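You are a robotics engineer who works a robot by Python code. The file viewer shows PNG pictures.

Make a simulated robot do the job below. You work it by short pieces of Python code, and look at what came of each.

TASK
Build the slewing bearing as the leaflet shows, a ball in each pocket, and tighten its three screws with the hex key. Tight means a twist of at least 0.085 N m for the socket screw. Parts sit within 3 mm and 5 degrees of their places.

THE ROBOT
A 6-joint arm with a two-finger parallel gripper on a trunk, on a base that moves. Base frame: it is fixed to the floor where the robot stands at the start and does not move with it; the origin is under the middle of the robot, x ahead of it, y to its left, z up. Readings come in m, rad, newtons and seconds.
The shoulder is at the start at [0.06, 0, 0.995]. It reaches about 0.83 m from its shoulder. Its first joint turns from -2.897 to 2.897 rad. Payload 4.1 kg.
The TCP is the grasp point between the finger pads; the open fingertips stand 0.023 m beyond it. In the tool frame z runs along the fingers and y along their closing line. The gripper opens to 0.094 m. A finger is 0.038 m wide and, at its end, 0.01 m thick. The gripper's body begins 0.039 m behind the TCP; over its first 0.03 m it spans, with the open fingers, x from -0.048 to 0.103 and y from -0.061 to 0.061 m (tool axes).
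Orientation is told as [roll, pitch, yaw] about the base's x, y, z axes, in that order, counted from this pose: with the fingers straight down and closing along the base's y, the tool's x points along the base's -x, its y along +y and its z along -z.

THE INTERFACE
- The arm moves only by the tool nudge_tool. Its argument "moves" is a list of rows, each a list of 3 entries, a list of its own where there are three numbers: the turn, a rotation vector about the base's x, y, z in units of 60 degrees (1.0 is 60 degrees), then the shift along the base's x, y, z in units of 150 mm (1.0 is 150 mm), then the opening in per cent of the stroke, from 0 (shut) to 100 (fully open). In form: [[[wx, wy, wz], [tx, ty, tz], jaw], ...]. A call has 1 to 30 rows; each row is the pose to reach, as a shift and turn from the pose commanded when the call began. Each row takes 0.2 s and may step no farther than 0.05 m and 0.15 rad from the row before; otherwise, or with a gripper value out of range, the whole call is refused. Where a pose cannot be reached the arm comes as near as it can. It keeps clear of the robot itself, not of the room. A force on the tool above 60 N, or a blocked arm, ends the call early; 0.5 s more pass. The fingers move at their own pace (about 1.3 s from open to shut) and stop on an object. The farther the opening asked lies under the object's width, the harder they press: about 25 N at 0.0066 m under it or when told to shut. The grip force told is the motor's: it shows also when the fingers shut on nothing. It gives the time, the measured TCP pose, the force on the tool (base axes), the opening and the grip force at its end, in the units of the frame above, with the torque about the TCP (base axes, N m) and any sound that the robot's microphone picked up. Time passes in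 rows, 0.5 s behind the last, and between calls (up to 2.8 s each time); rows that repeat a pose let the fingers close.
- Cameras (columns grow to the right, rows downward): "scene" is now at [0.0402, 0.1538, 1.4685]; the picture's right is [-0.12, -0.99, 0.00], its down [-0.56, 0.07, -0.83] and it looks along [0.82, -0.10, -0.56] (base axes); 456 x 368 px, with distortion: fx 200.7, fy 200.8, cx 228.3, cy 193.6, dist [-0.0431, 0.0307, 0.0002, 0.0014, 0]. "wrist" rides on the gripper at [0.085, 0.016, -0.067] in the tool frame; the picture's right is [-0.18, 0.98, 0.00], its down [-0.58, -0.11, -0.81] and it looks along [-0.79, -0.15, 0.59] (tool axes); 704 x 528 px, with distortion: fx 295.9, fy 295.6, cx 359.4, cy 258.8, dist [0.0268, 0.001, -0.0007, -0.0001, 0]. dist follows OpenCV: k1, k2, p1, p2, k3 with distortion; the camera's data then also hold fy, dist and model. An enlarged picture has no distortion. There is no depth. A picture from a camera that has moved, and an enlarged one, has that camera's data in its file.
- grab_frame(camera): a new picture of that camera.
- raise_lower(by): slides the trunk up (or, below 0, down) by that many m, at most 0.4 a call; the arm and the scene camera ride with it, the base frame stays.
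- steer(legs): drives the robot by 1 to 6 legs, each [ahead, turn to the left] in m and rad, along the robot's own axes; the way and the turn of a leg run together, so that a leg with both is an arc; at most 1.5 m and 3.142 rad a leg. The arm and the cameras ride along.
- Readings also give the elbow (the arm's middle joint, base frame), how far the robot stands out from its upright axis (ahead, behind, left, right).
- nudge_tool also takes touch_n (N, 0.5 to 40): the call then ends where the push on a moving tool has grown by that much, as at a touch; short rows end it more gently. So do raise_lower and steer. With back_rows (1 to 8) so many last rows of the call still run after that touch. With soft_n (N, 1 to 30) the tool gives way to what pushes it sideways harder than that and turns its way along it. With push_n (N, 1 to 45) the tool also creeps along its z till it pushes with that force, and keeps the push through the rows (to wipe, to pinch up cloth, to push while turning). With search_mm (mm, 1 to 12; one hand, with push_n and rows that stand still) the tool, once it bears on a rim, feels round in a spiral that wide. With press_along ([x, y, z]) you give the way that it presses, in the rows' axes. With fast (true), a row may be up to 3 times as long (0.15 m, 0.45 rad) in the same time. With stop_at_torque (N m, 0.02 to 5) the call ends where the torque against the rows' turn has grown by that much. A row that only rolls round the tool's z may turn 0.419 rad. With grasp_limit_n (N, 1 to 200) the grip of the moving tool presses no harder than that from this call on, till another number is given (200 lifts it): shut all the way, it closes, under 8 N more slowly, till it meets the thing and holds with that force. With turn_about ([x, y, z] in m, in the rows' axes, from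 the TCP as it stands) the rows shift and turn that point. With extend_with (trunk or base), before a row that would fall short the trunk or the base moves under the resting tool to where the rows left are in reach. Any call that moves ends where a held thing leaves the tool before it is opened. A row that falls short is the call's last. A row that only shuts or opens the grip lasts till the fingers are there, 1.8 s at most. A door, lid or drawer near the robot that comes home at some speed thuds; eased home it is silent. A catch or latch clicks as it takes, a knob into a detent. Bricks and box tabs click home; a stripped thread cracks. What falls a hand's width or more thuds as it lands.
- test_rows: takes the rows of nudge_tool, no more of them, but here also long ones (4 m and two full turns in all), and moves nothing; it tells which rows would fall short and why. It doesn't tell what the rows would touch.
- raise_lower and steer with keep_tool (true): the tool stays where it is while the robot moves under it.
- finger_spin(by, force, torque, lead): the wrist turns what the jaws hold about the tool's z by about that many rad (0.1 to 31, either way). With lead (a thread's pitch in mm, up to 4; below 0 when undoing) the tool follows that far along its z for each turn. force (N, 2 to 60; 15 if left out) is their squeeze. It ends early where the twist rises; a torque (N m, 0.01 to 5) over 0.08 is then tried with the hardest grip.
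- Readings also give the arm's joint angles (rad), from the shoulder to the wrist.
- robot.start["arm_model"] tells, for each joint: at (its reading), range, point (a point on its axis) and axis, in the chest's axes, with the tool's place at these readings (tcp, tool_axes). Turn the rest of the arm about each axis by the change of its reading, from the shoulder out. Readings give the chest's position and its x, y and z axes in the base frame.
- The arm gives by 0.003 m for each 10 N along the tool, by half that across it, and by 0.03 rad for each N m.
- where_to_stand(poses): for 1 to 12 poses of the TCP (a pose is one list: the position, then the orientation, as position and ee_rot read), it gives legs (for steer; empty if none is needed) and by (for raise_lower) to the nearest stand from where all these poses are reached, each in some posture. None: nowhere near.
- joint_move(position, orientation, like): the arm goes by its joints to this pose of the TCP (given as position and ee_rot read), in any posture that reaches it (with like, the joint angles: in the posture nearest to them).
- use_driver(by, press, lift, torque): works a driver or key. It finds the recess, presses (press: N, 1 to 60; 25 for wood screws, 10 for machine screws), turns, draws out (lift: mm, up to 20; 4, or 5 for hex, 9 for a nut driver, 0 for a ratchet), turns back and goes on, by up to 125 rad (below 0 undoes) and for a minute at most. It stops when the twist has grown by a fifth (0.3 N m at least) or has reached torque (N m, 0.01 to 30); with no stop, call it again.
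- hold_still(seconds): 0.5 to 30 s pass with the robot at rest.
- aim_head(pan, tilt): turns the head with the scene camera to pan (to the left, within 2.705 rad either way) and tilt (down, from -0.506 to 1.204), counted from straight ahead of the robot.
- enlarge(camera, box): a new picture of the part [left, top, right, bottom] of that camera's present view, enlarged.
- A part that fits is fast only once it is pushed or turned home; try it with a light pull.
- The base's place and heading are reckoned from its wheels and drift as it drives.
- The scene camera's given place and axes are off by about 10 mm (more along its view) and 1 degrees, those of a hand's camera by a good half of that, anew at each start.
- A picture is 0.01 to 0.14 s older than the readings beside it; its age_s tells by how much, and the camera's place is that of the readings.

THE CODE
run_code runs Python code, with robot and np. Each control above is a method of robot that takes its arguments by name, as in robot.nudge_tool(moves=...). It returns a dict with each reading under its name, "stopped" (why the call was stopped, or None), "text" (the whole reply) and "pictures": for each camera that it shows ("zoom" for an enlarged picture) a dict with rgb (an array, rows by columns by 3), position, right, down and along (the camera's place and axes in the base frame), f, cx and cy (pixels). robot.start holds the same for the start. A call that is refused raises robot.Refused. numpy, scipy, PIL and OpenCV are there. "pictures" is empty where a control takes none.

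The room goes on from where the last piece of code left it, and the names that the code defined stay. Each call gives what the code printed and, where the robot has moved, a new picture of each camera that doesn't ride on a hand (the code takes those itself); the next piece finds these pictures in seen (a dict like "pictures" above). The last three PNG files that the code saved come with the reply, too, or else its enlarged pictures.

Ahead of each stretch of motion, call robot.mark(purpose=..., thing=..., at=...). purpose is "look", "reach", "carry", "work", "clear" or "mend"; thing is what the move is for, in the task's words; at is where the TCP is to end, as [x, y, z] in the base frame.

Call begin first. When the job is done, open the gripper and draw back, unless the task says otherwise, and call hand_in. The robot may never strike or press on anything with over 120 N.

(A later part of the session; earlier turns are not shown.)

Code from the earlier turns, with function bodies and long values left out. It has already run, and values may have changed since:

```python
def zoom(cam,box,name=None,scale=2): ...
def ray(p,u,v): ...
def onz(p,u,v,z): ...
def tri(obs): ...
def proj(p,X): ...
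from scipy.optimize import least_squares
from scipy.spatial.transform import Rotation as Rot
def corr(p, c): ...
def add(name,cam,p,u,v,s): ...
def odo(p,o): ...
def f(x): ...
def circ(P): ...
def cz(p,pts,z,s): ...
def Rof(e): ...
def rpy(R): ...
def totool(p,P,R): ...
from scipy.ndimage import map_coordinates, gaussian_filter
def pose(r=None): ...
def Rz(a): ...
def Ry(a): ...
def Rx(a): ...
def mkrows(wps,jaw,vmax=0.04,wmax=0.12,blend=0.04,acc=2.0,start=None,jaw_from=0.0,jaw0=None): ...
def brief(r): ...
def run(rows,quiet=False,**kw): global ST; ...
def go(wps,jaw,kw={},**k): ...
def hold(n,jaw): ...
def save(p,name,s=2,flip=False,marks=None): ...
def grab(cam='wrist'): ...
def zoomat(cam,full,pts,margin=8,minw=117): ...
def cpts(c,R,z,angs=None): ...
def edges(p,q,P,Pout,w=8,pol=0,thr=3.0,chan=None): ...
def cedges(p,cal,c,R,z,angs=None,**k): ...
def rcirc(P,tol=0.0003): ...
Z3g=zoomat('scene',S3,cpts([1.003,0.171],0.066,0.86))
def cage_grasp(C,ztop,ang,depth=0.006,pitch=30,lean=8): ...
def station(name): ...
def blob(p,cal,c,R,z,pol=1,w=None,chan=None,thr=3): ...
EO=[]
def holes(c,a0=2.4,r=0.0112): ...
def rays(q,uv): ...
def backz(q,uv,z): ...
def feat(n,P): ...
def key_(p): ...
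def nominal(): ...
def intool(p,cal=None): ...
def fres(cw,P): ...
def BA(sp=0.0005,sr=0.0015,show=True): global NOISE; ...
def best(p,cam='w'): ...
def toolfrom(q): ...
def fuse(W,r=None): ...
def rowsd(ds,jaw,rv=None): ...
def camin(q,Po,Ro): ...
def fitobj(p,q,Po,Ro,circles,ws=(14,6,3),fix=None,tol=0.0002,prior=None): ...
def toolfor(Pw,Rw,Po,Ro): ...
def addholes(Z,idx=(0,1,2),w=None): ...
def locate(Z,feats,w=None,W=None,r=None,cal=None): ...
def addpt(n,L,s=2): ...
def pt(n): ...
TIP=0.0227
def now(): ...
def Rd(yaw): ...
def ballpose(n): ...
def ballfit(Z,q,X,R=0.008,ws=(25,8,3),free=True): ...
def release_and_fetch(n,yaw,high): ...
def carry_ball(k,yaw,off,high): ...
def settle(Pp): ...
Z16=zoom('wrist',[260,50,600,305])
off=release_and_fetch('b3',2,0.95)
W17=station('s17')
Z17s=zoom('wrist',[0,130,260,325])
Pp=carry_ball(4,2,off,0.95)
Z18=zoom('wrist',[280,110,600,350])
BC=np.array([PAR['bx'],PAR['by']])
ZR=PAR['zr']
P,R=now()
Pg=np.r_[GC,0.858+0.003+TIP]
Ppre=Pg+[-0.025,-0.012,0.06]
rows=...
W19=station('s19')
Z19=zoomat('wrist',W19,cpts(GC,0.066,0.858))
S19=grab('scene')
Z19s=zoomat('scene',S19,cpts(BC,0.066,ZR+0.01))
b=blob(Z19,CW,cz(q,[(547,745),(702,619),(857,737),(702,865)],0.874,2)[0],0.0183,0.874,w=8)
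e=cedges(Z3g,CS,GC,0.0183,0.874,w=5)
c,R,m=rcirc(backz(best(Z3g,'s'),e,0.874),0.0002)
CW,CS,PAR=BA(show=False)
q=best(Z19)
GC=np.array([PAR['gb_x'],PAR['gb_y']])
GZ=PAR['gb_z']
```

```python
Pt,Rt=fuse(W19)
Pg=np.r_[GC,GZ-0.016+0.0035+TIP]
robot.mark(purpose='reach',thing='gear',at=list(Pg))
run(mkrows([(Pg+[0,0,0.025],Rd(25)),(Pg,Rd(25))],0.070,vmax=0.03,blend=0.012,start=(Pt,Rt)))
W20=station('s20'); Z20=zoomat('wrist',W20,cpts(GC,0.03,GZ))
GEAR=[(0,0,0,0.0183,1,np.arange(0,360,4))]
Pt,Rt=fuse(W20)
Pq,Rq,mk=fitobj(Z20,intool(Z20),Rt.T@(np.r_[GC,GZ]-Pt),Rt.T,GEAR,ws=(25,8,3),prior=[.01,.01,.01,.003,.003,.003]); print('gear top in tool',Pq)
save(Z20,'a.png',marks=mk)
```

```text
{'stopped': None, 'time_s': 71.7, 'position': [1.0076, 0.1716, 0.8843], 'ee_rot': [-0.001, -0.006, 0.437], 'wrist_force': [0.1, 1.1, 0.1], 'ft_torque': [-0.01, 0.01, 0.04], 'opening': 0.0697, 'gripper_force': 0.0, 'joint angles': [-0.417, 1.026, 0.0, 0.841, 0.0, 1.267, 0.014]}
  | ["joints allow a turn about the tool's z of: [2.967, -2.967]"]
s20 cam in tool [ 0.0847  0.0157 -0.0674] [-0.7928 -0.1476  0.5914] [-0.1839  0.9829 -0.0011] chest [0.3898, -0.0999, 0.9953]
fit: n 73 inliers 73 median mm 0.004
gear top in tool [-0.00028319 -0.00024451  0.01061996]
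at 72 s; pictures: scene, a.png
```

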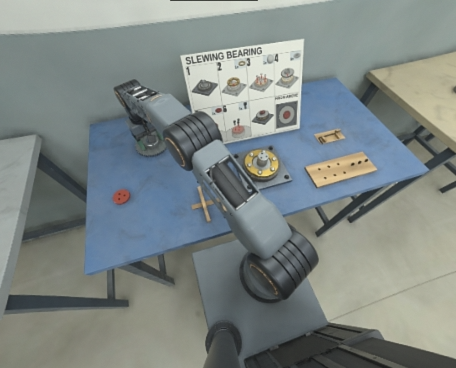

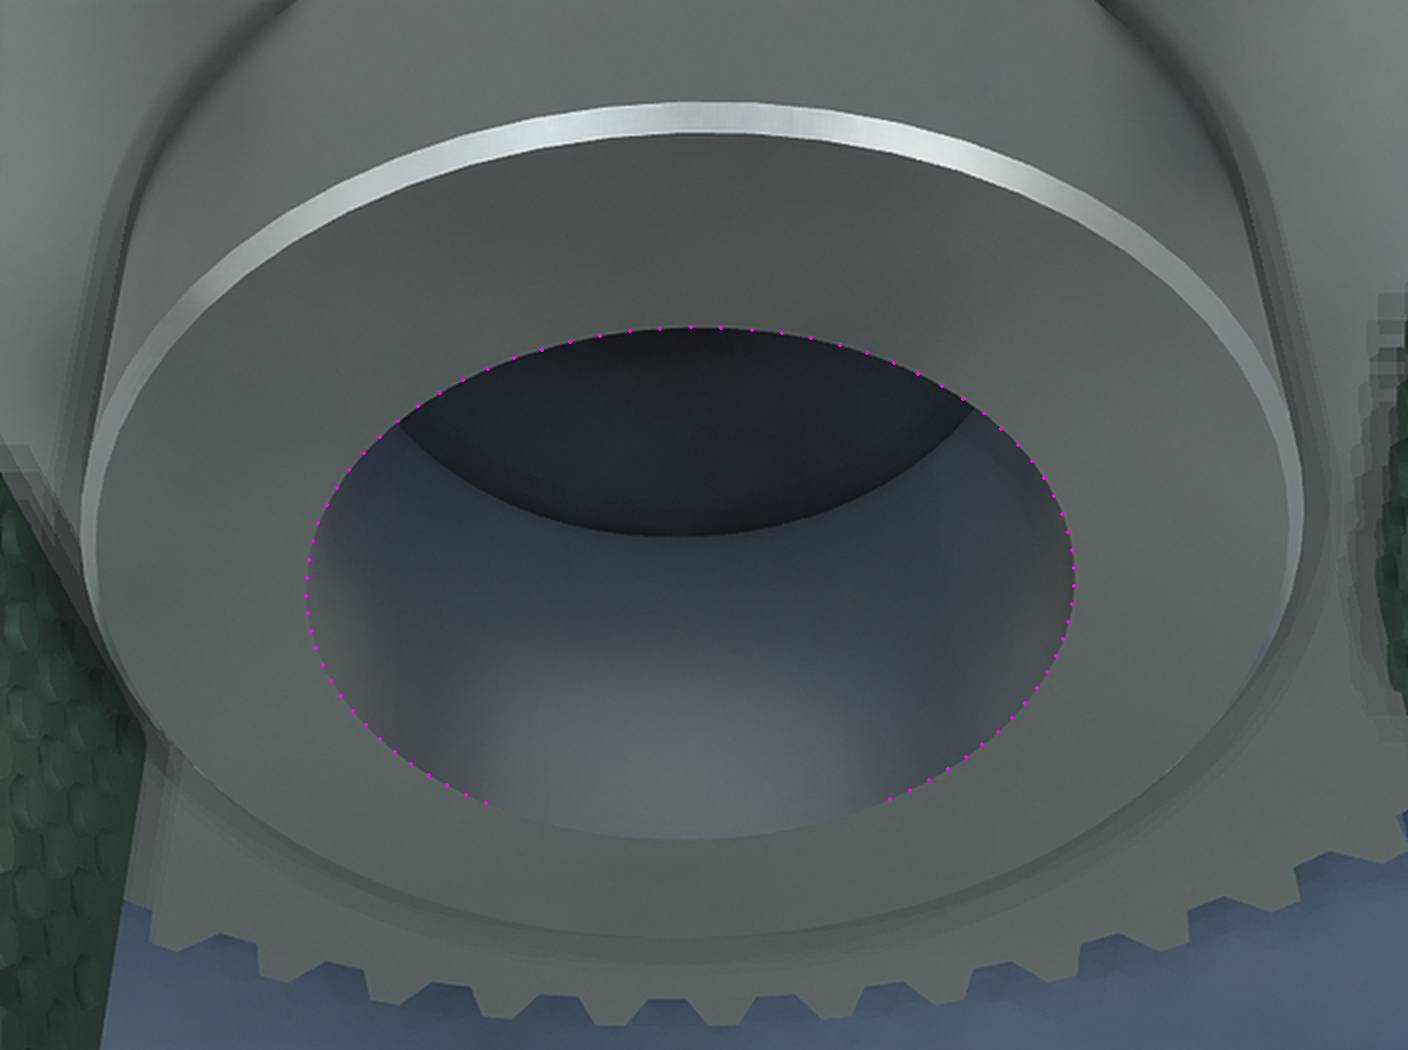

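```python
run(hold(1,0.0))
BC=np.array([PAR['bx'],PAR['by']]); ZR=PAR['zr']; ZT=PAR['zt']
P,R=now(); Rp=Rd(0)
Pp=np.r_[BC,ZT+0.004+0.024]-Rp@np.array([Pq[0],0,Pq[2]])
robot.mark(purpose='carry',thing='gear',at=list(Pp-[0,0,0.028]))
rows=mkrows([(P+[-0.004,-0.002,0.04],R),([0.83,0.10,0.965],Rd(18)),(Pp+[0,0,0.02],Rp),(Pp,Rp)],0.0,vmax=0.035,blend=0.03,start=(P,R)); print(len(rows))
run(rows)
W21=station('s21'); Z21=zoom('wrist',[275,165,465,308]); save(Z21,'a.png'); save(W21,'b.png'); print(Pp,fuse(W21)[0])
```

```text
{'stopped': None, 'time_s': 73.2, 'position': [1.0077, 0.1716, 0.8841], 'ee_rot': [-0.001, -0.006, 0.437], 'wrist_force': [-0.3, -0.6, 0.2], 'ft_torque': [-0.03, 0.05, 0.0], 'opening': 0.0575, 'gripper_force': 25.1, 'joint angles': [-0.417, 1.026, 0.0, 0.841, 0.0, 1.267, 0.014]}
  | ['mean force: [0.3, 0.03, 0.26]', "joints allow a turn about the tool's z of: [2.967, -2.967]"]
18
{'stopped': None, 'time_s': 77.3, 'position': [0.7882, -0.1961, 0.9604], 'ee_rot': [0.005, -0.003, 0.0], 'wrist_force': [-0.9, 0.6, -9.8], 'ft_torque': [0.0, 0.03, 0.02], 'opening': 0.0575, 'gripper_force': 24.6, 'joint angles': [0.316, 0.066, 0.0, 2.128, 0.007, 0.946, -0.286]}
  | ["joints allow a turn about the tool's z of: [3.142, -2.618]"]
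s21 cam in tool [ 0.0853  0.0167 -0.0665] [-0.7936 -0.1474  0.5905] [-0.1839  0.9829 -0.0018] chest [0.3901, -0.1, 0.9953]
[ 0.78833236 -0.19518695  0.95909213] [ 0.78801701 -0.19551515  0.9603273 ]
at 77 s; pictures: scene, a.png, b.png
```

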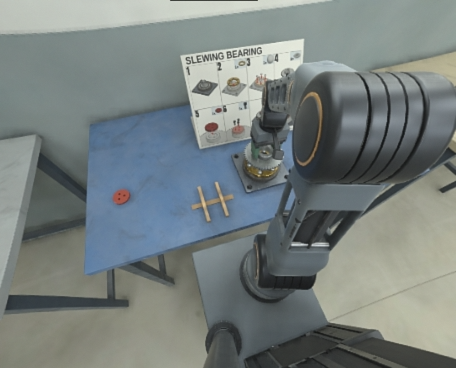

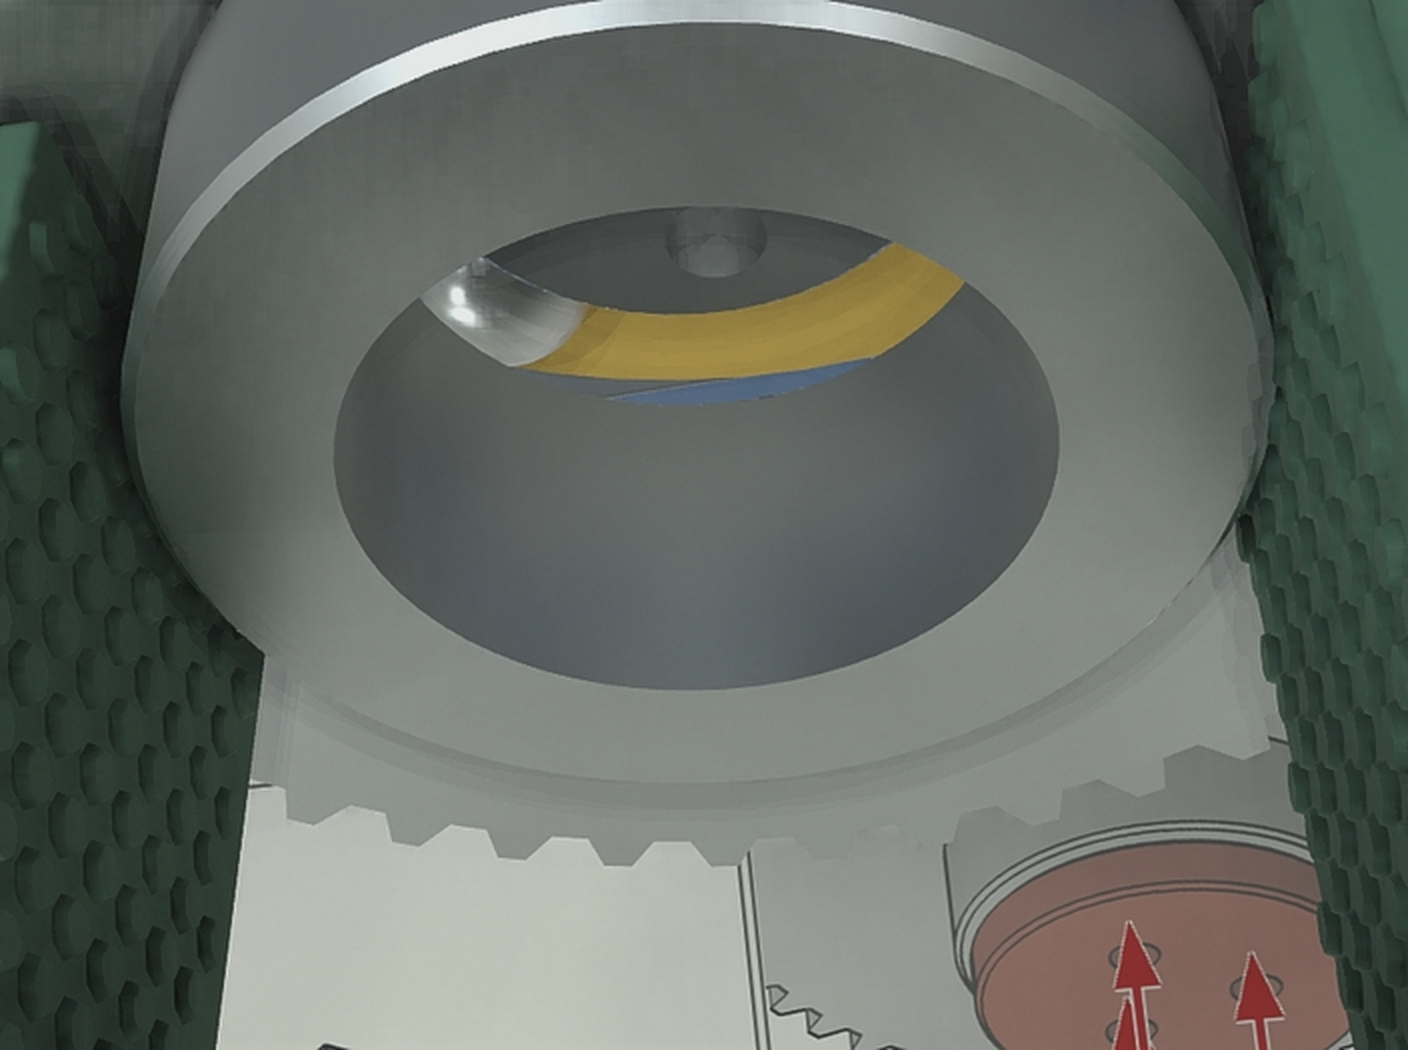

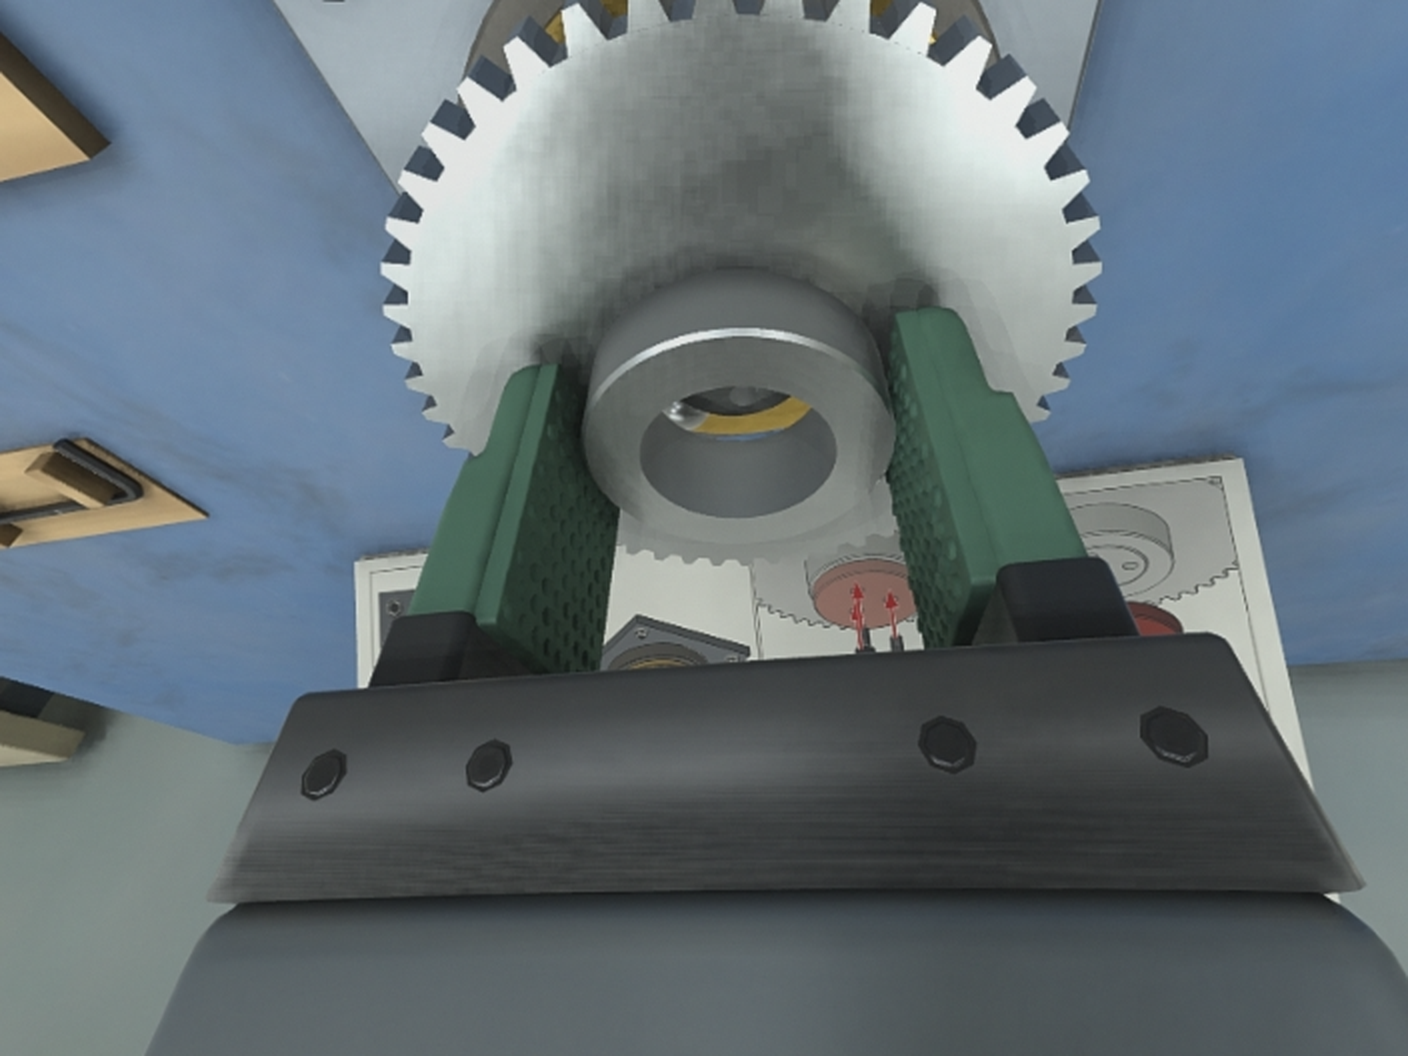

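```python
Pq,Rq,mk=fitobj(Z21,intool(Z21),Pq,Rq,[(0,0,0,0.0183,0,np.arange(0,360,4)),(0,0,0,0.028,0,np.arange(130,230,4))],ws=(10,5,3),prior=[.003,.003,.003,.01,.01,.001])
Pt,Rt=fuse(W21); print('gear in tool',Pq,'tilt',Rot.from_matrix(Rt@Rq).as_euler('xyz',degrees=True))
qf=totool(intool(Z21),-Rt.T@Pt,Rt.T)   # camera in the world from the fused pose
print('gear bottom centre - post',Pt+Rt@(Pq+Rq@[0,0,-0.024])-np.r_[BC,ZT])
h0=feat('hole0',PAR); print('hole seen - hole known',cz(qf,[(666,240),(717,278),(767,240),(683,267),(752,266)],ZT,2)[0]-np.array(h0[:2]))
e=edges(Z21,qf,cpts(BC,0.017,ZT,np.arange(-35,40,3)),cpts(BC,0.018,ZT,np.arange(-35,40,3)),w=12,chan=[1,0.5,-1],pol=1); B=backz(qf,e,ZT); print((np.hypot(*(B[:,:2]-BC).T)*1000).round(2))
save(Z21,'a.png',marks=list(e)+list(mk))
q=best(Z16); print('post flat radius',cz(q,[(262,400),(660,36),(975,300),(600,668)],ZT,2))
```

```text
fit: n 111 inliers 109 median mm 0.014
gear in tool [-1.21264722e-04  4.39438141e-05  1.04556565e-02] tilt [  0.20503292   0.19920634 -25.03698423]
gear bottom centre - post [-0.00047624 -0.00011266  0.00540073]
hole seen - hole known [-0.00039121 -0.00024862]
[16.99 16.85 16.96 16.86 16.86 16.78 16.77 16.77 16.7  16.68 16.69 16.67
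 16.68 16.64 16.61 16.64 16.64 16.64 16.61 16.63 16.71 16.67 16.67 16.73
 16.73]
post flat radius (array([ 0.7887, -0.1952]), np.float64(0.0172), 1e-05)
at 77 s; pictures: a.png
```

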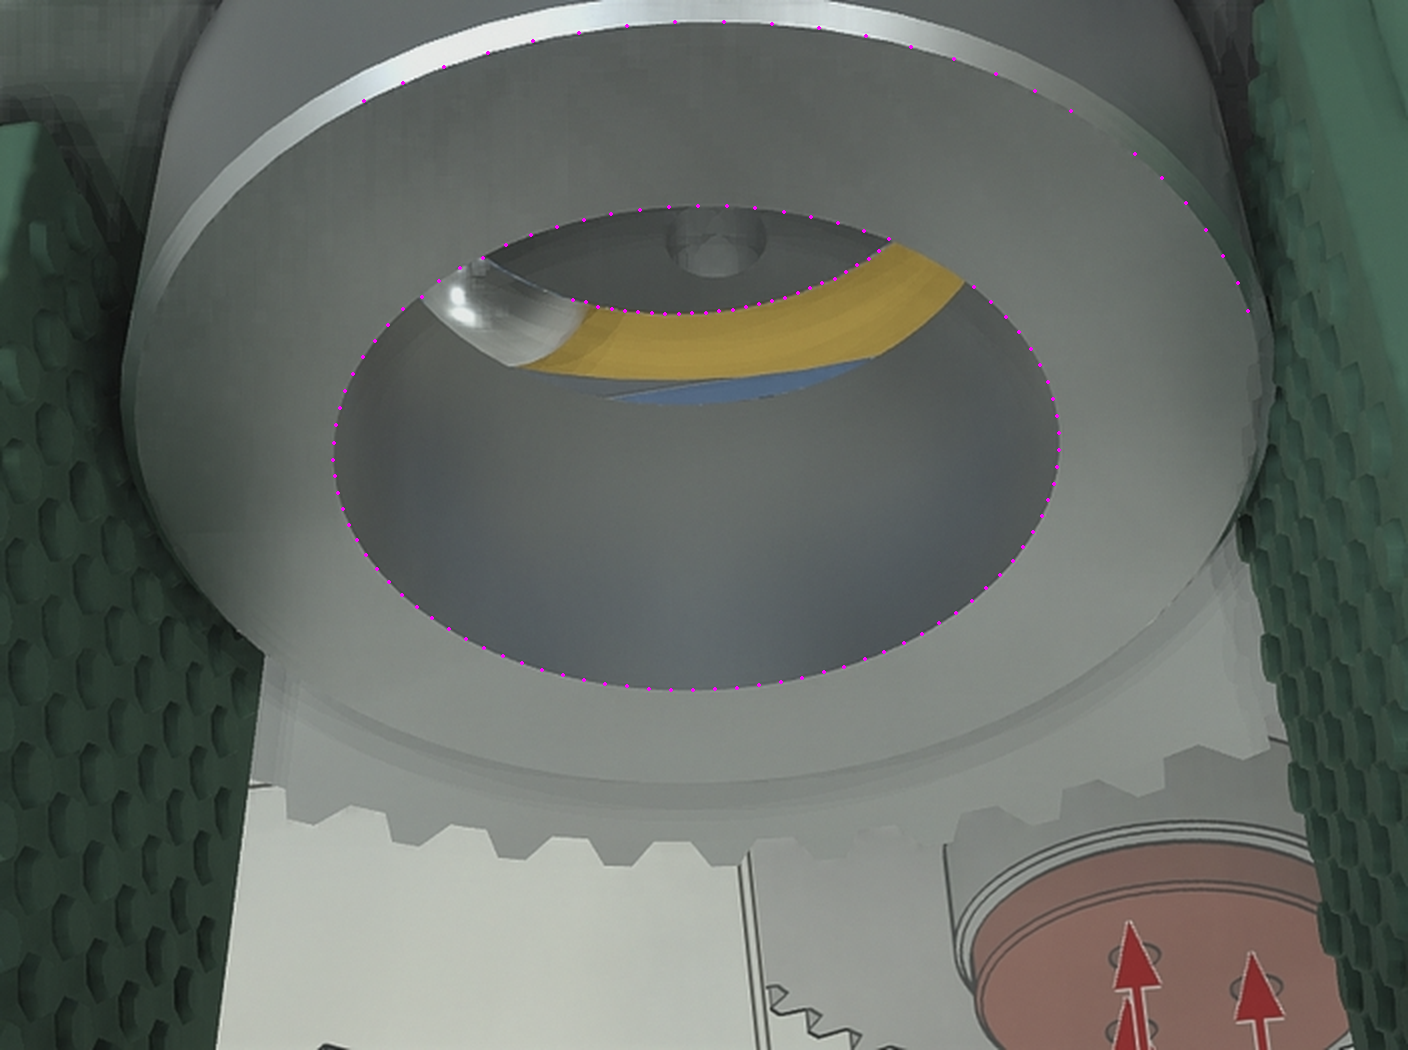

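```python
run(rowsd([[0.0001,-0.0001,-h] for h in (0.003,0.006,0.009,0.013,0.018,0.023,0.027,0.029,0.031,0.033)],0.0),touch_n=8)
W22=station('s22'); Z22=zoom('wrist',[275,165,465,308]); save(Z22,'a.png'); Pt,Rt=fuse(W22); print(Pt,'gear bottom above race',(Pt+Rt@Pq)[2]-0.024-ZR)
```

```text
{'stopped': "stopped in row 10: the force on the tool changed by as much as was asked; the commanded pose now lies on the row's line, as far along as the tool got", 'time_s': 80.0, 'position': [0.7893, -0.1955, 0.9309], 'ee_rot': [-0.001, -0.008, 0.001], 'wrist_force': [-0.9, -0.3, -7.8], 'ft_torque': [0.0, -0.02, -0.04], 'opening': 0.0576, 'gripper_force': 25.1, 'joint angles': [0.314, 0.115, 0.0, 2.169, 0.003, 0.85, -0.283]}
  | ["joints allow a turn about the tool's z of: [3.142, -2.618]", "stopped in row 10: the force on the tool changed by as much as was asked; the commanded pose now lies on the row's line, as far along as the tool got"]
s22 cam in tool [ 0.085   0.0179 -0.0673] [-0.7916 -0.1482  0.5928] [-0.185   0.9827 -0.0013] chest [0.3901, -0.1, 0.9952]
[ 0.78913157 -0.19436804  0.93110746] gear bottom above race 0.016701541260892294
at 80 s; pictures: scene, a.png
```

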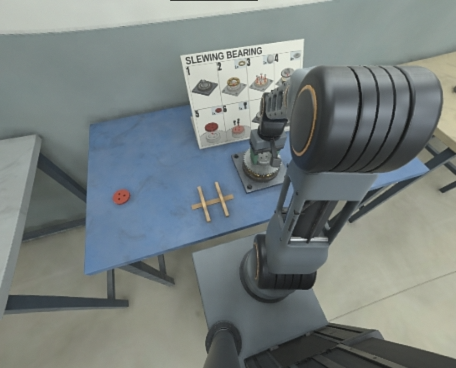

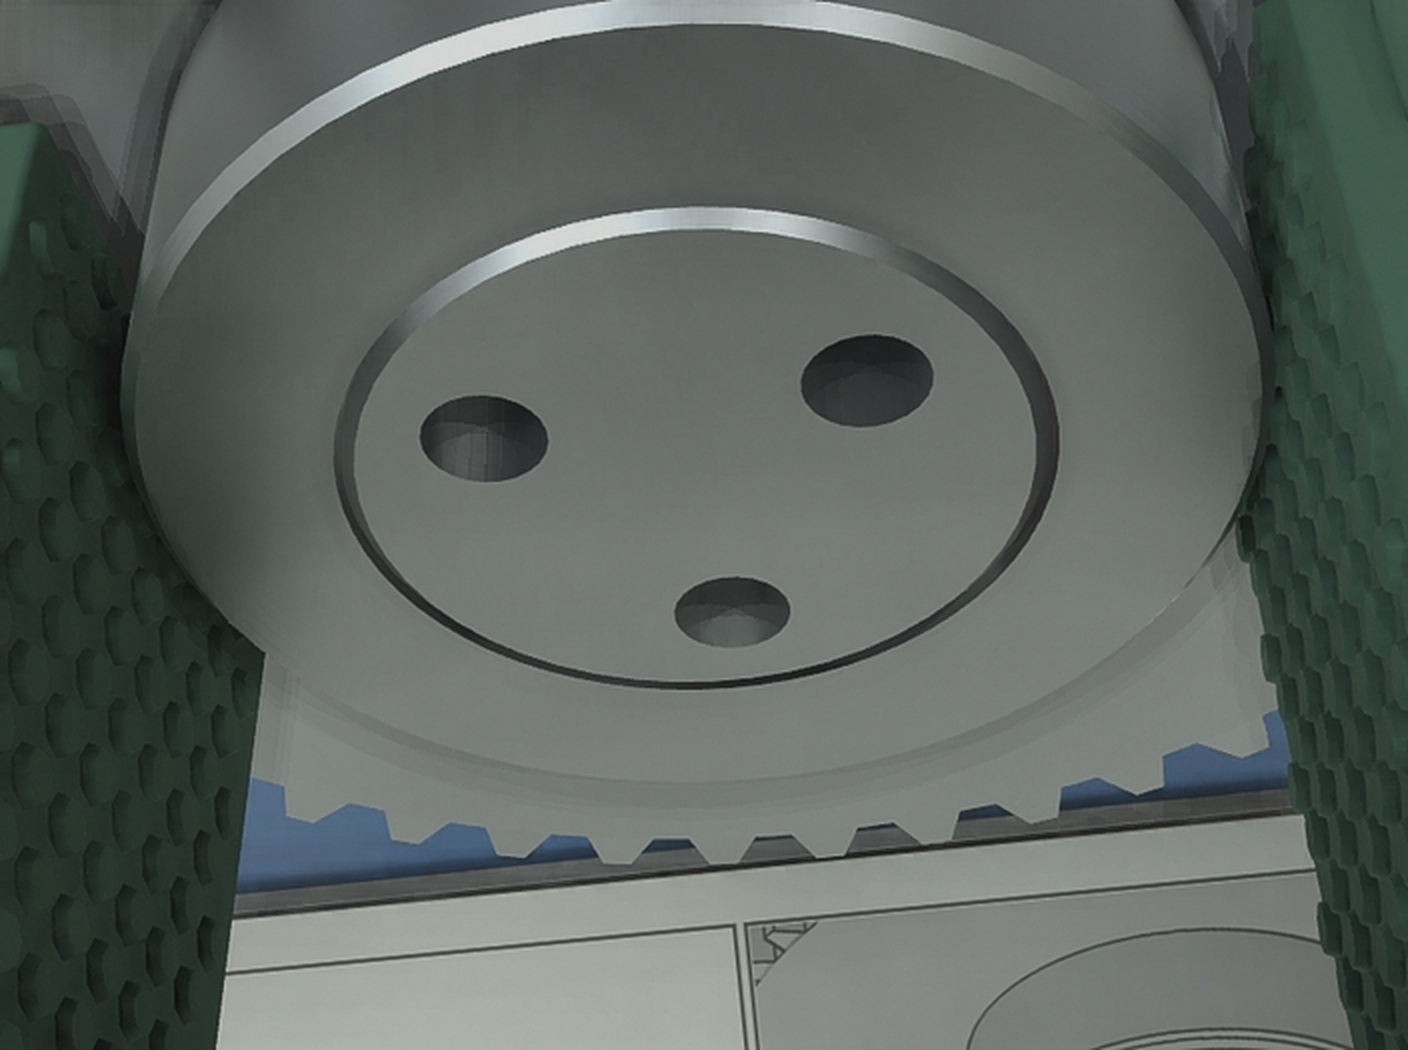

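```python
addholes(Z22)
S22=grab('scene'); Z22c=zoomat('scene',S22,cpts([0.795,0.291],0.03,0.857)); save(Z22c,'a.png',3)
Zl=zoom('scene',[196,116,246,142]); save(Zl,'b.png',3)
```

```text
0 [0.00133 0.00184] 0.00319 36
1 [0.00115 0.00192] 0.00319 36
2 [0.00118 0.00172] 0.00319 36
at 80 s; pictures: a.png, b.png
```

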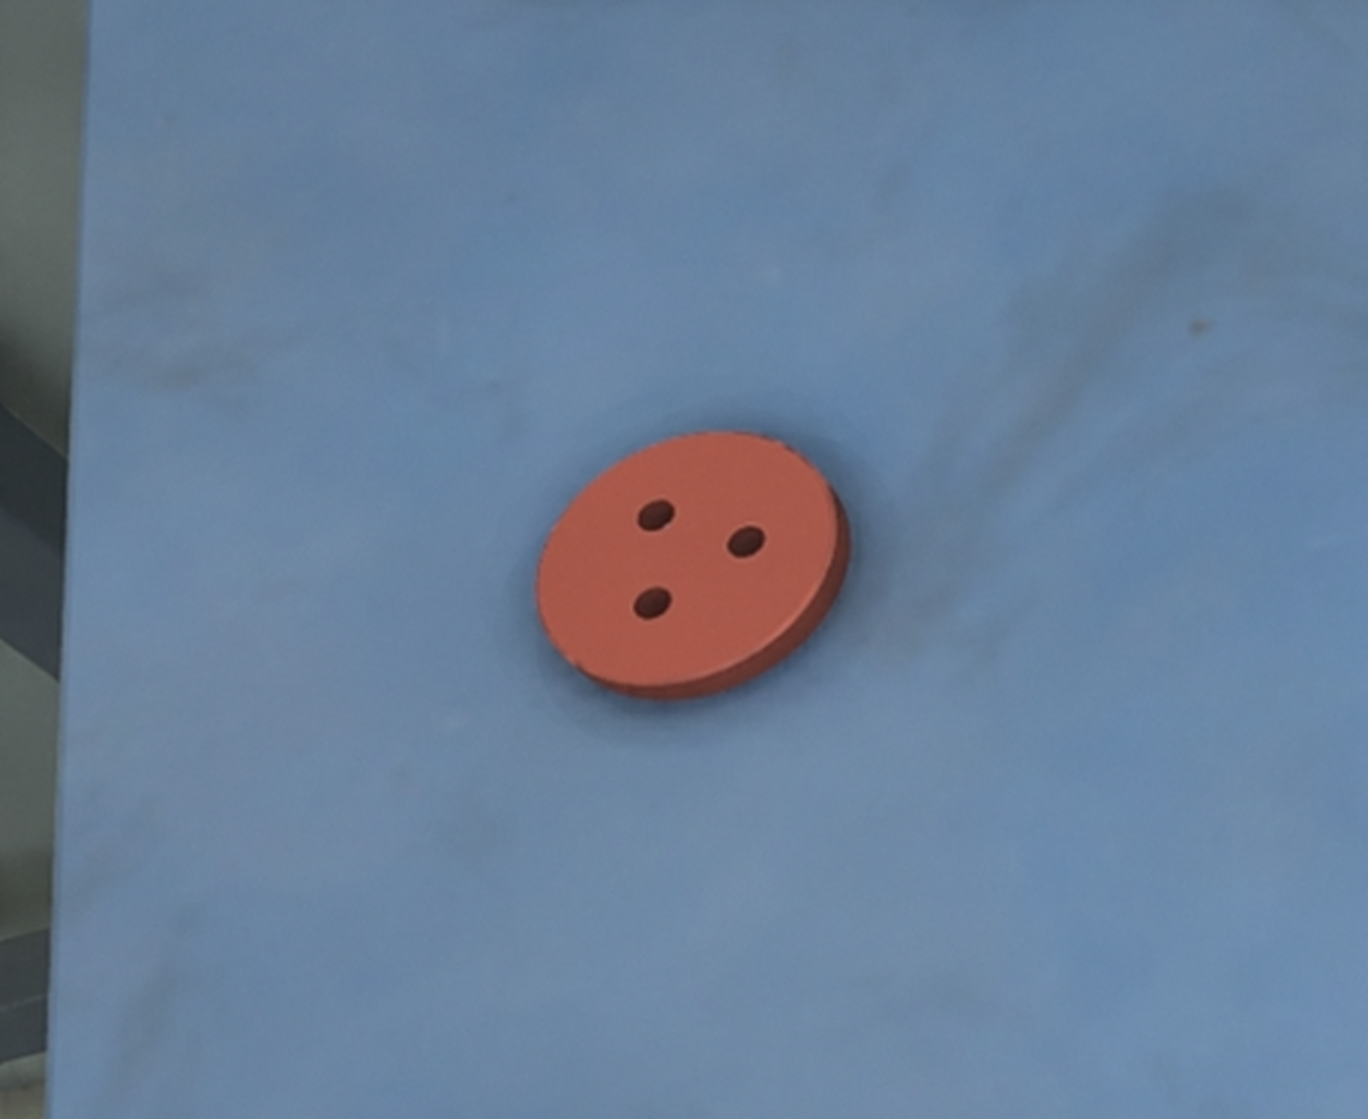

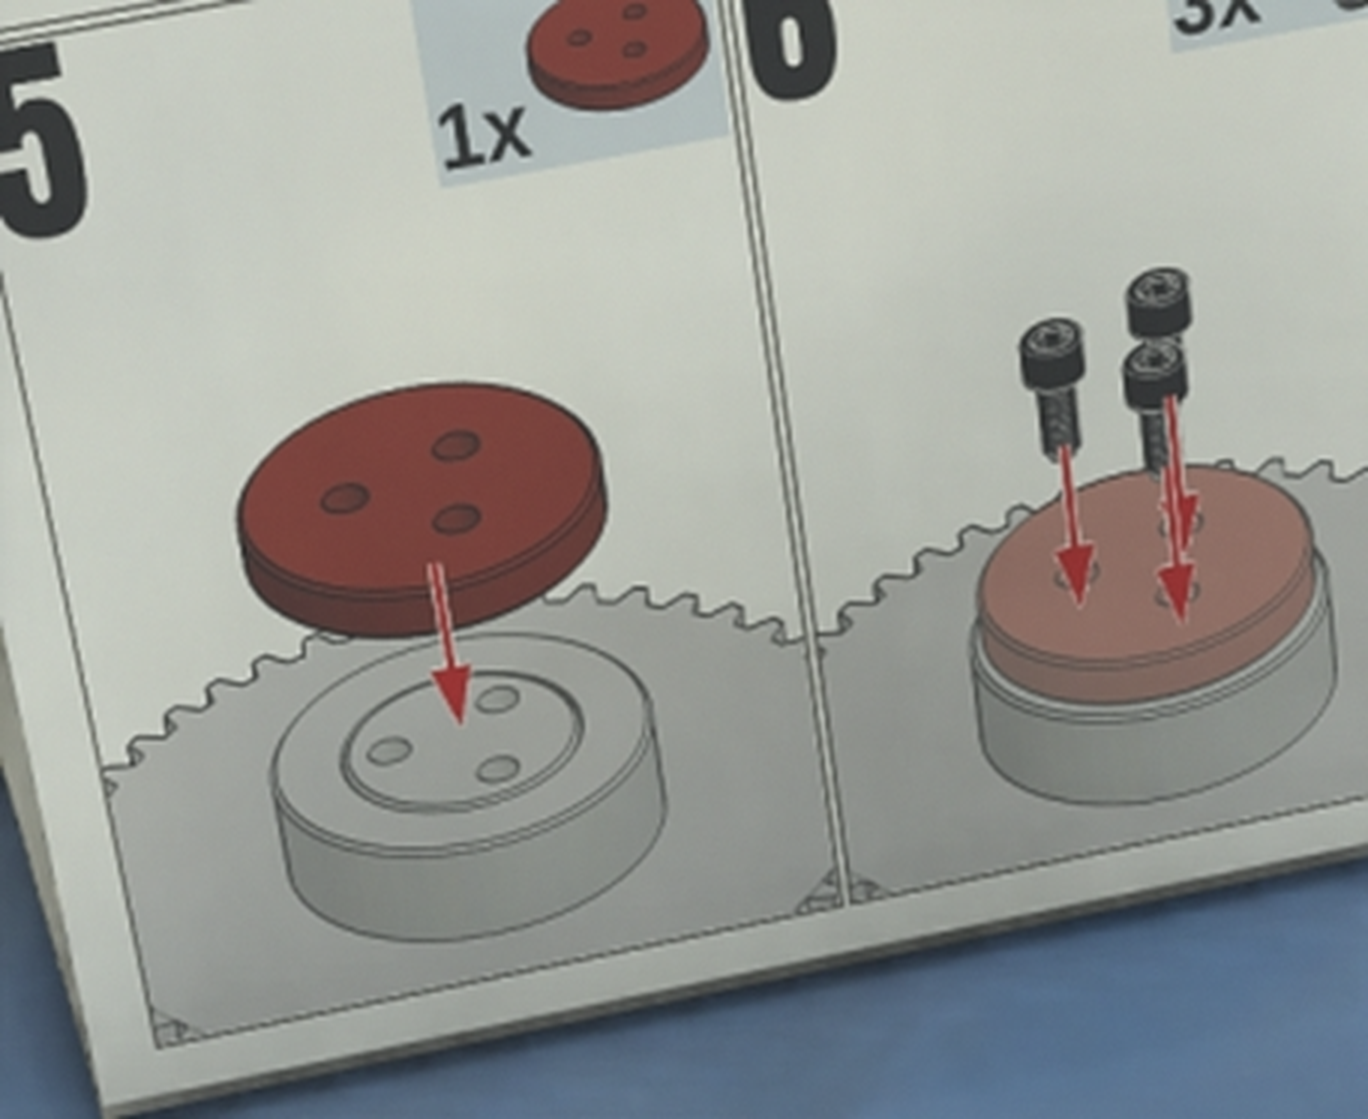

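```python
q=corr(Z22c,CS); hs=np.array([onz(q,u/3,v/3,0.858) for u,v in((656,515),(746,541),(652,603))]); KC=hs.mean(0)[:2]
ka=np.degrees(np.arctan2(*(hs[:,:2]-KC).T[::-1])); print(KC,ka,np.linalg.norm(hs[:,:2]-KC,axis=1),cz(q,[(537,580),(720,432),(837,520),(660,685)],0.858,3))
robot.mark(purpose='clear',thing='gear',at=[0.78,-0.19,0.975])
run(hold(1,0.072),quiet=True)
run(rowsd([[0,0,0.004],[0,0,0.015],[-0.004,0.002,0.032],[-0.008,0.005,0.045]],0.072))
W23=station('s23'); Z23=zoomat('wrist',W23,cpts(BC,0.066,0.904)); Z23h=zoomat('wrist',W23,cpts(BC,0.03,ZT)); save(Z23,'a.png')
```

```text
[0.79581461 0.29032082] [ 27.63106887 -91.7875175  147.80560472] [0.01097401 0.01100004 0.01108346] (array([0.795 , 0.2898]), np.float64(0.0269), 2e-05)
{'stopped': None, 'time_s': 82.0, 'position': [0.7808, -0.1904, 0.9759], 'ee_rot': [0.001, -0.001, -0.001], 'wrist_force': [0.0, 0.1, -0.5], 'ft_torque': [0.01, 0.0, 0.0], 'opening': 0.0714, 'gripper_force': 0.0, 'joint angles': [0.305, 0.016, 0.0, 2.133, 0.003, 0.993, -0.274]}
  | ["joints allow a turn about the tool's z of: [3.142, -2.618]"]
s23 cam in tool [ 0.0844  0.0158 -0.0676] [-0.7927 -0.1478  0.5915] [-1.835e-01  9.830e-01 -3.000e-04] chest [0.3898, -0.0999, 0.9953]
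at 82 s; pictures: scene, a.png
```

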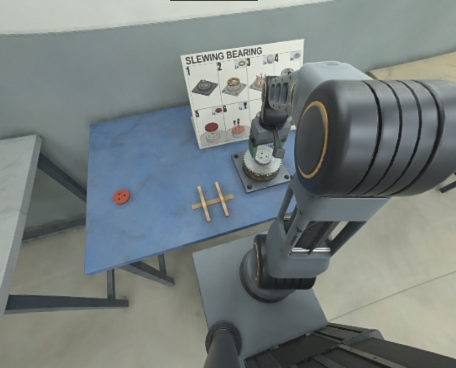

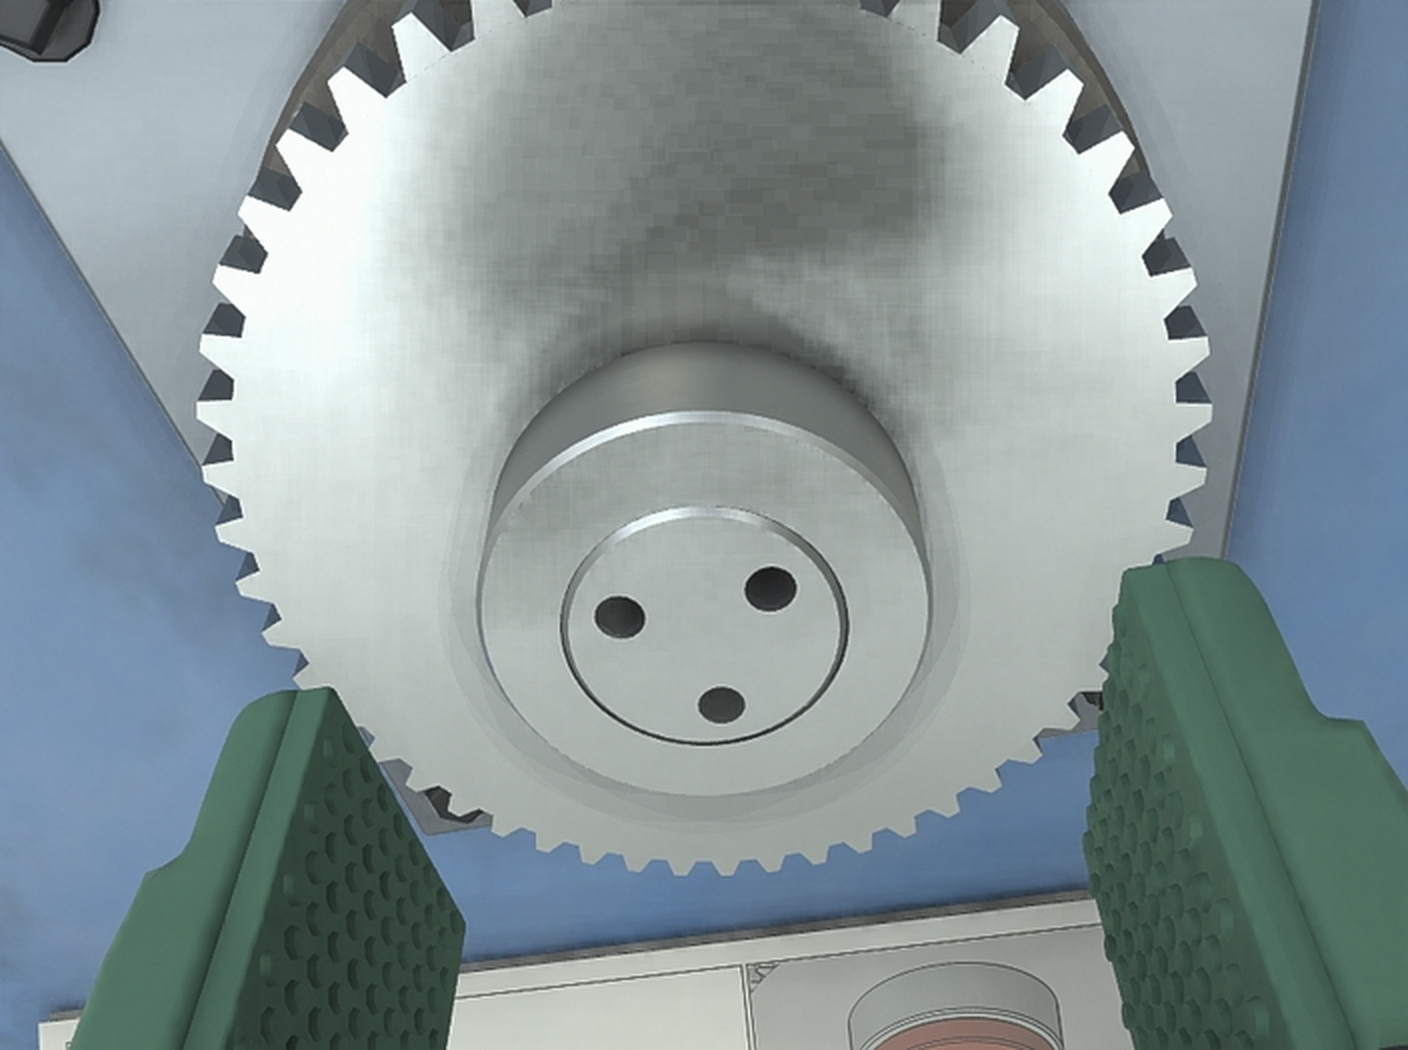

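```python
addholes(Z23h); addholes(Z23)
TP,TR=nominal(); CW,CS,PAR=BA(show=False); print(CW.round(4),[round(PAR[k],5) for k in('bx','by','zr','zt','ha','fz','hd')])
BC=np.array([PAR['bx'],PAR['by']]); ZR=PAR['zr']; ZT=PAR['zt']
q=best(Z23); zd=ZR+0.024
def pol(u,v): B=onz(q,u/2,v/2,zd)[:2]-BC; return round(float(np.hypot(*B))*1000,2),round(float(np.degrees(np.arctan2(B[1],B[0]))),2)
print([pol(*x) for x in[(233,374),(234,399),(198,402),(198,418),(232,440),(232,461),(203,466),(204,479)]])
print([pol(*x) for x in[(1177,380),(1176,403),(1211,405),(1211,420),(1177,442),(1176,462),(1206,467),(1205,481)]])
```

```text
0 [ 0.00092 -0.00021] 0.00318 36
1 [ 0.00078 -0.00014] 0.00318 36
2 [ 0.00081 -0.00029] 0.00319 36
0 [ 0.00085 -0.00026] 0.00315 36
1 [ 0.00073 -0.00019] 0.00315 36
2 [ 0.00074 -0.00033] 0.00315 36
[-0.0045  0.0056 -0.0068 -0.0039 -0.0011  0.0045] [0.78849, -0.19526, 0.88019, 0.9207, 2.27198, 0.02259, 0.00316]
[(60.76, -124.53), (60.42, -121.63), (64.45, -119.89), (64.49, -118.04), (60.63, -116.48), (60.81, -113.78), (64.44, -112.4), (64.58, -110.79)]
[(61.05, 103.39), (60.76, 100.72), (64.71, 99.17), (64.76, 97.44), (60.89, 95.87), (60.96, 93.32), (64.71, 91.93), (64.88, 90.2)]
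at 82 s; pictures: none, as the robot has not moved
```

```python
def gearsegs(g):
    N=50; cx,cy,z,ph,rr,rt,wr,wt=g; S=[]
    for k in range(N):
        a=ph+360/N*k; pp=lambda r,d:np.array([cx+r*np.cos(np.radians(a+d)),cy+r*np.sin(np.radians(a+d)),z])
        V=[pp(rr,-wr),pp(rt,-wt),pp(rt,wt),pp(rr,wr),pp(rr,360/N-wr)]
        S+=[(V[i],V[i+1]) for i in range(4)]
    return S
def segedges(p,q,S,w=4,thr=4,pol=-1,ts=(0.35,0.5,0.65)):
    out=[]; H,Wd=p['rgb'].shape[:2]; g=gaussian_filter(p['rgb'].astype(float).mean(2),0.8)
    from scipy.ndimage import spline_filter
    g=spline_filter(g,3); s=np.arange(-w,w+0.01,0.25)
    for i,(A,B) in enumerate(S):
        if np.dot(A-q['position'],q['along'])<0.02: continue
        a,b=proj(q,A),proj(q,B); t=B-A; o=np.array([t[1],-t[0],0]); o=o/np.linalg.norm(o)*0.0005
        if np.linalg.norm(b-a)<4: continue
        n=np.array([(b-a)[1],-(b-a)[0]]); n/=np.linalg.norm(n); n*=np.sign(n@(proj(q,A+o)-a))
        for tt in ts:
            c=proj(q,A+tt*t); xy=c+s[:,None]*n
            if xy.min()<2 or xy[:,0].max()>Wd-3 or xy[:,1].max()>H-3: continue
            gr=np.gradient(map_coordinates(g,[xy[:,1],xy[:,0]],order=3,prefilter=False),0.25); m=np.abs(gr) if pol==0 else gr*pol; j=np.argmax(m)
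            if m[j]<thr or j<3 or j>len(s)-4: continue
            k=slice(max(0,j-4),j+5); wt=np.clip(m[k]-0.5*m[j],0,None); out.append((i,*(c+n*(s[k]@wt/wt.sum()))))
    return np.array(out).reshape(-1,3)
def segres(q,S,E):
    idx=E[:,0].astype(int); A=np.array([s[0] for s in S])[idx]; B=np.array([s[1] for s in S])[idx]
    nrm=np.cross(A-q['position'],B-q['position']); nrm/=np.linalg.norm(nrm,axis=1)[:,None]
    D=rays(q,E[:,1:]); return (D*nrm).sum(1)*q['f']
G=np.array([BC[0],BC[1],zd,98.3,0.0608,0.0647,2.35,0.85])
for w in (6,3):
    E=segedges(Z23,q,gearsegs(G),w=w)
    s=least_squares(lambda g:np.r_[segres(q,gearsegs(g),E)/0.3,(g[2]-zd)/0.001],G,loss='cauchy',f_scale=1.5,x_scale=[1e-3,1e-3,1e-3,1,1e-3,1e-3,1,1]); G=s.x
    print(G.round(5),len(E),(np.abs(s.fun)<2).sum())
print(G[:2]-BC,G[2]-ZR); save(Z23,'a.png',marks=list(E[:,1:]))
```

```text
[ 7.886200e-01 -1.952600e-01  9.041900e-01  9.825021e+01  6.088000e-02
  6.481000e-02  3.672300e-01  2.710700e+00] 278 136
[ 7.886100e-01 -1.952600e-01  9.041900e-01  9.824234e+01  6.102000e-02
  6.495000e-02 -1.559470e+00  4.768910e+00] 157 102
[ 1.17500997e-04 -7.24774873e-06] 0.023999995143937247
at 82 s; pictures: a.png
```

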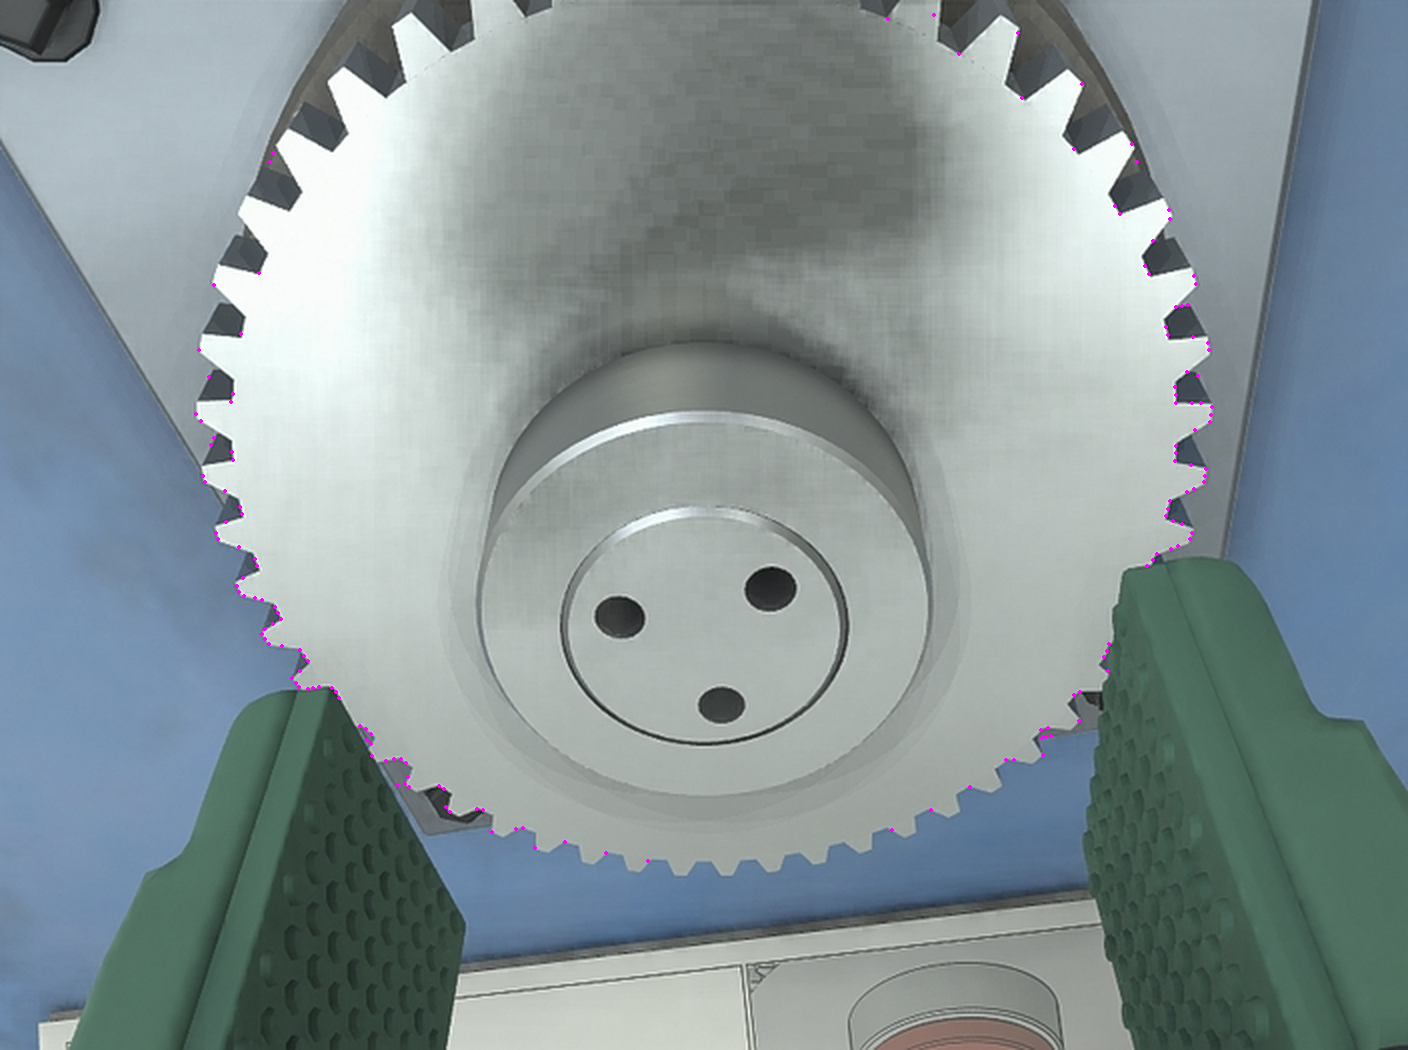

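```python
def gearsegs(g):
    N=48; cx,cy,z,ph,rr,rt,wr,wt=g; S=[]
    for k in range(N):
        a=ph+360/N*k; pp=lambda r,d:np.array([cx+r*np.cos(np.radians(a+d)),cy+r*np.sin(np.radians(a+d)),z])
        V=[pp(rr,-wr),pp(rt,-wt),pp(rt,wt),pp(rr,wr),pp(rr,360/N-wr)]
        S+=[(V[i],V[i+1]) for i in range(4)]
    return S
G=np.array([BC[0],BC[1],zd,98.4,0.0608,0.0647,2.45,0.85])
for w in (4,3):
    E=segedges(Z23,q,gearsegs(G),w=w)
    s=least_squares(lambda g:np.r_[segres(q,gearsegs(g),E)/0.3,(g[2]-zd)/0.001,(g[4]-0.061)/0.00003],G,loss='cauchy',f_scale=1.5,x_scale=[1e-3,1e-3,1e-3,1,1e-3,1e-3,1,1]); G=s.x
    print(G.round(5),len(E),(np.abs(s.fun)<2).sum())
print(G[:2]-BC,G[2]-ZR)
# joint fit with the holes: camera free, gear free
HE=[(o[0],o[3]) for o in EO if o[2] is Z23h]
def f(x):
    n=x[8:]; qq=corr(Z23,CW+n); qh=corr(Z23h,CW+n); r=[segres(qq,gearsegs(x[:8]),E)/0.3]
    for nm,e in HE:
        fx,fy,fz,R=feat(nm,PAR); B=backz(qh,e,fz); r.append((np.hypot(B[:,0]-fx,B[:,1]-fy)-R)/0.00003)
    return np.concatenate(r+[n[:3]/0.0012,n[3:]/0.0005,[(x[2]-(ZT-0.0165))/0.0003]])
s=least_squares(f,np.r_[G,NOISE[key_(Z23)]],loss='cauchy',f_scale=1.5,x_scale=[1e-3,1e-3,1e-3,1,1e-3,1e-3,1,1]+[1e-3]*6); G=s.x[:8]; print(G.round(5),s.x[8:].round(4),G[:2]-BC,G[2]-ZT)
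save(Z23,'a.png',marks=list(E[:,1:]))
```

```text
[ 7.889200e-01 -1.953300e-01  9.036400e-01  9.843227e+01  6.100000e-02
  6.501000e-02  2.506150e+00  9.741500e-01] 480 472
[ 7.889200e-01 -1.953300e-01  9.036400e-01  9.843219e+01  6.100000e-02
  6.501000e-02  2.503500e+00  9.767800e-01] 484 476
[ 4.31020681e-04 -7.05705562e-05] 0.02344149390408512
[ 7.885500e-01 -1.952400e-01  9.042000e-01  9.842854e+01  6.072000e-02
  6.472000e-02  2.503500e+00  9.776500e-01] [ 0.0006  0.0011  0.0013 -0.0001 -0.0006  0.0003] [5.60543239e-05 2.00742737e-05] -0.01650000059858614
at 82 s; pictures: a.png
```

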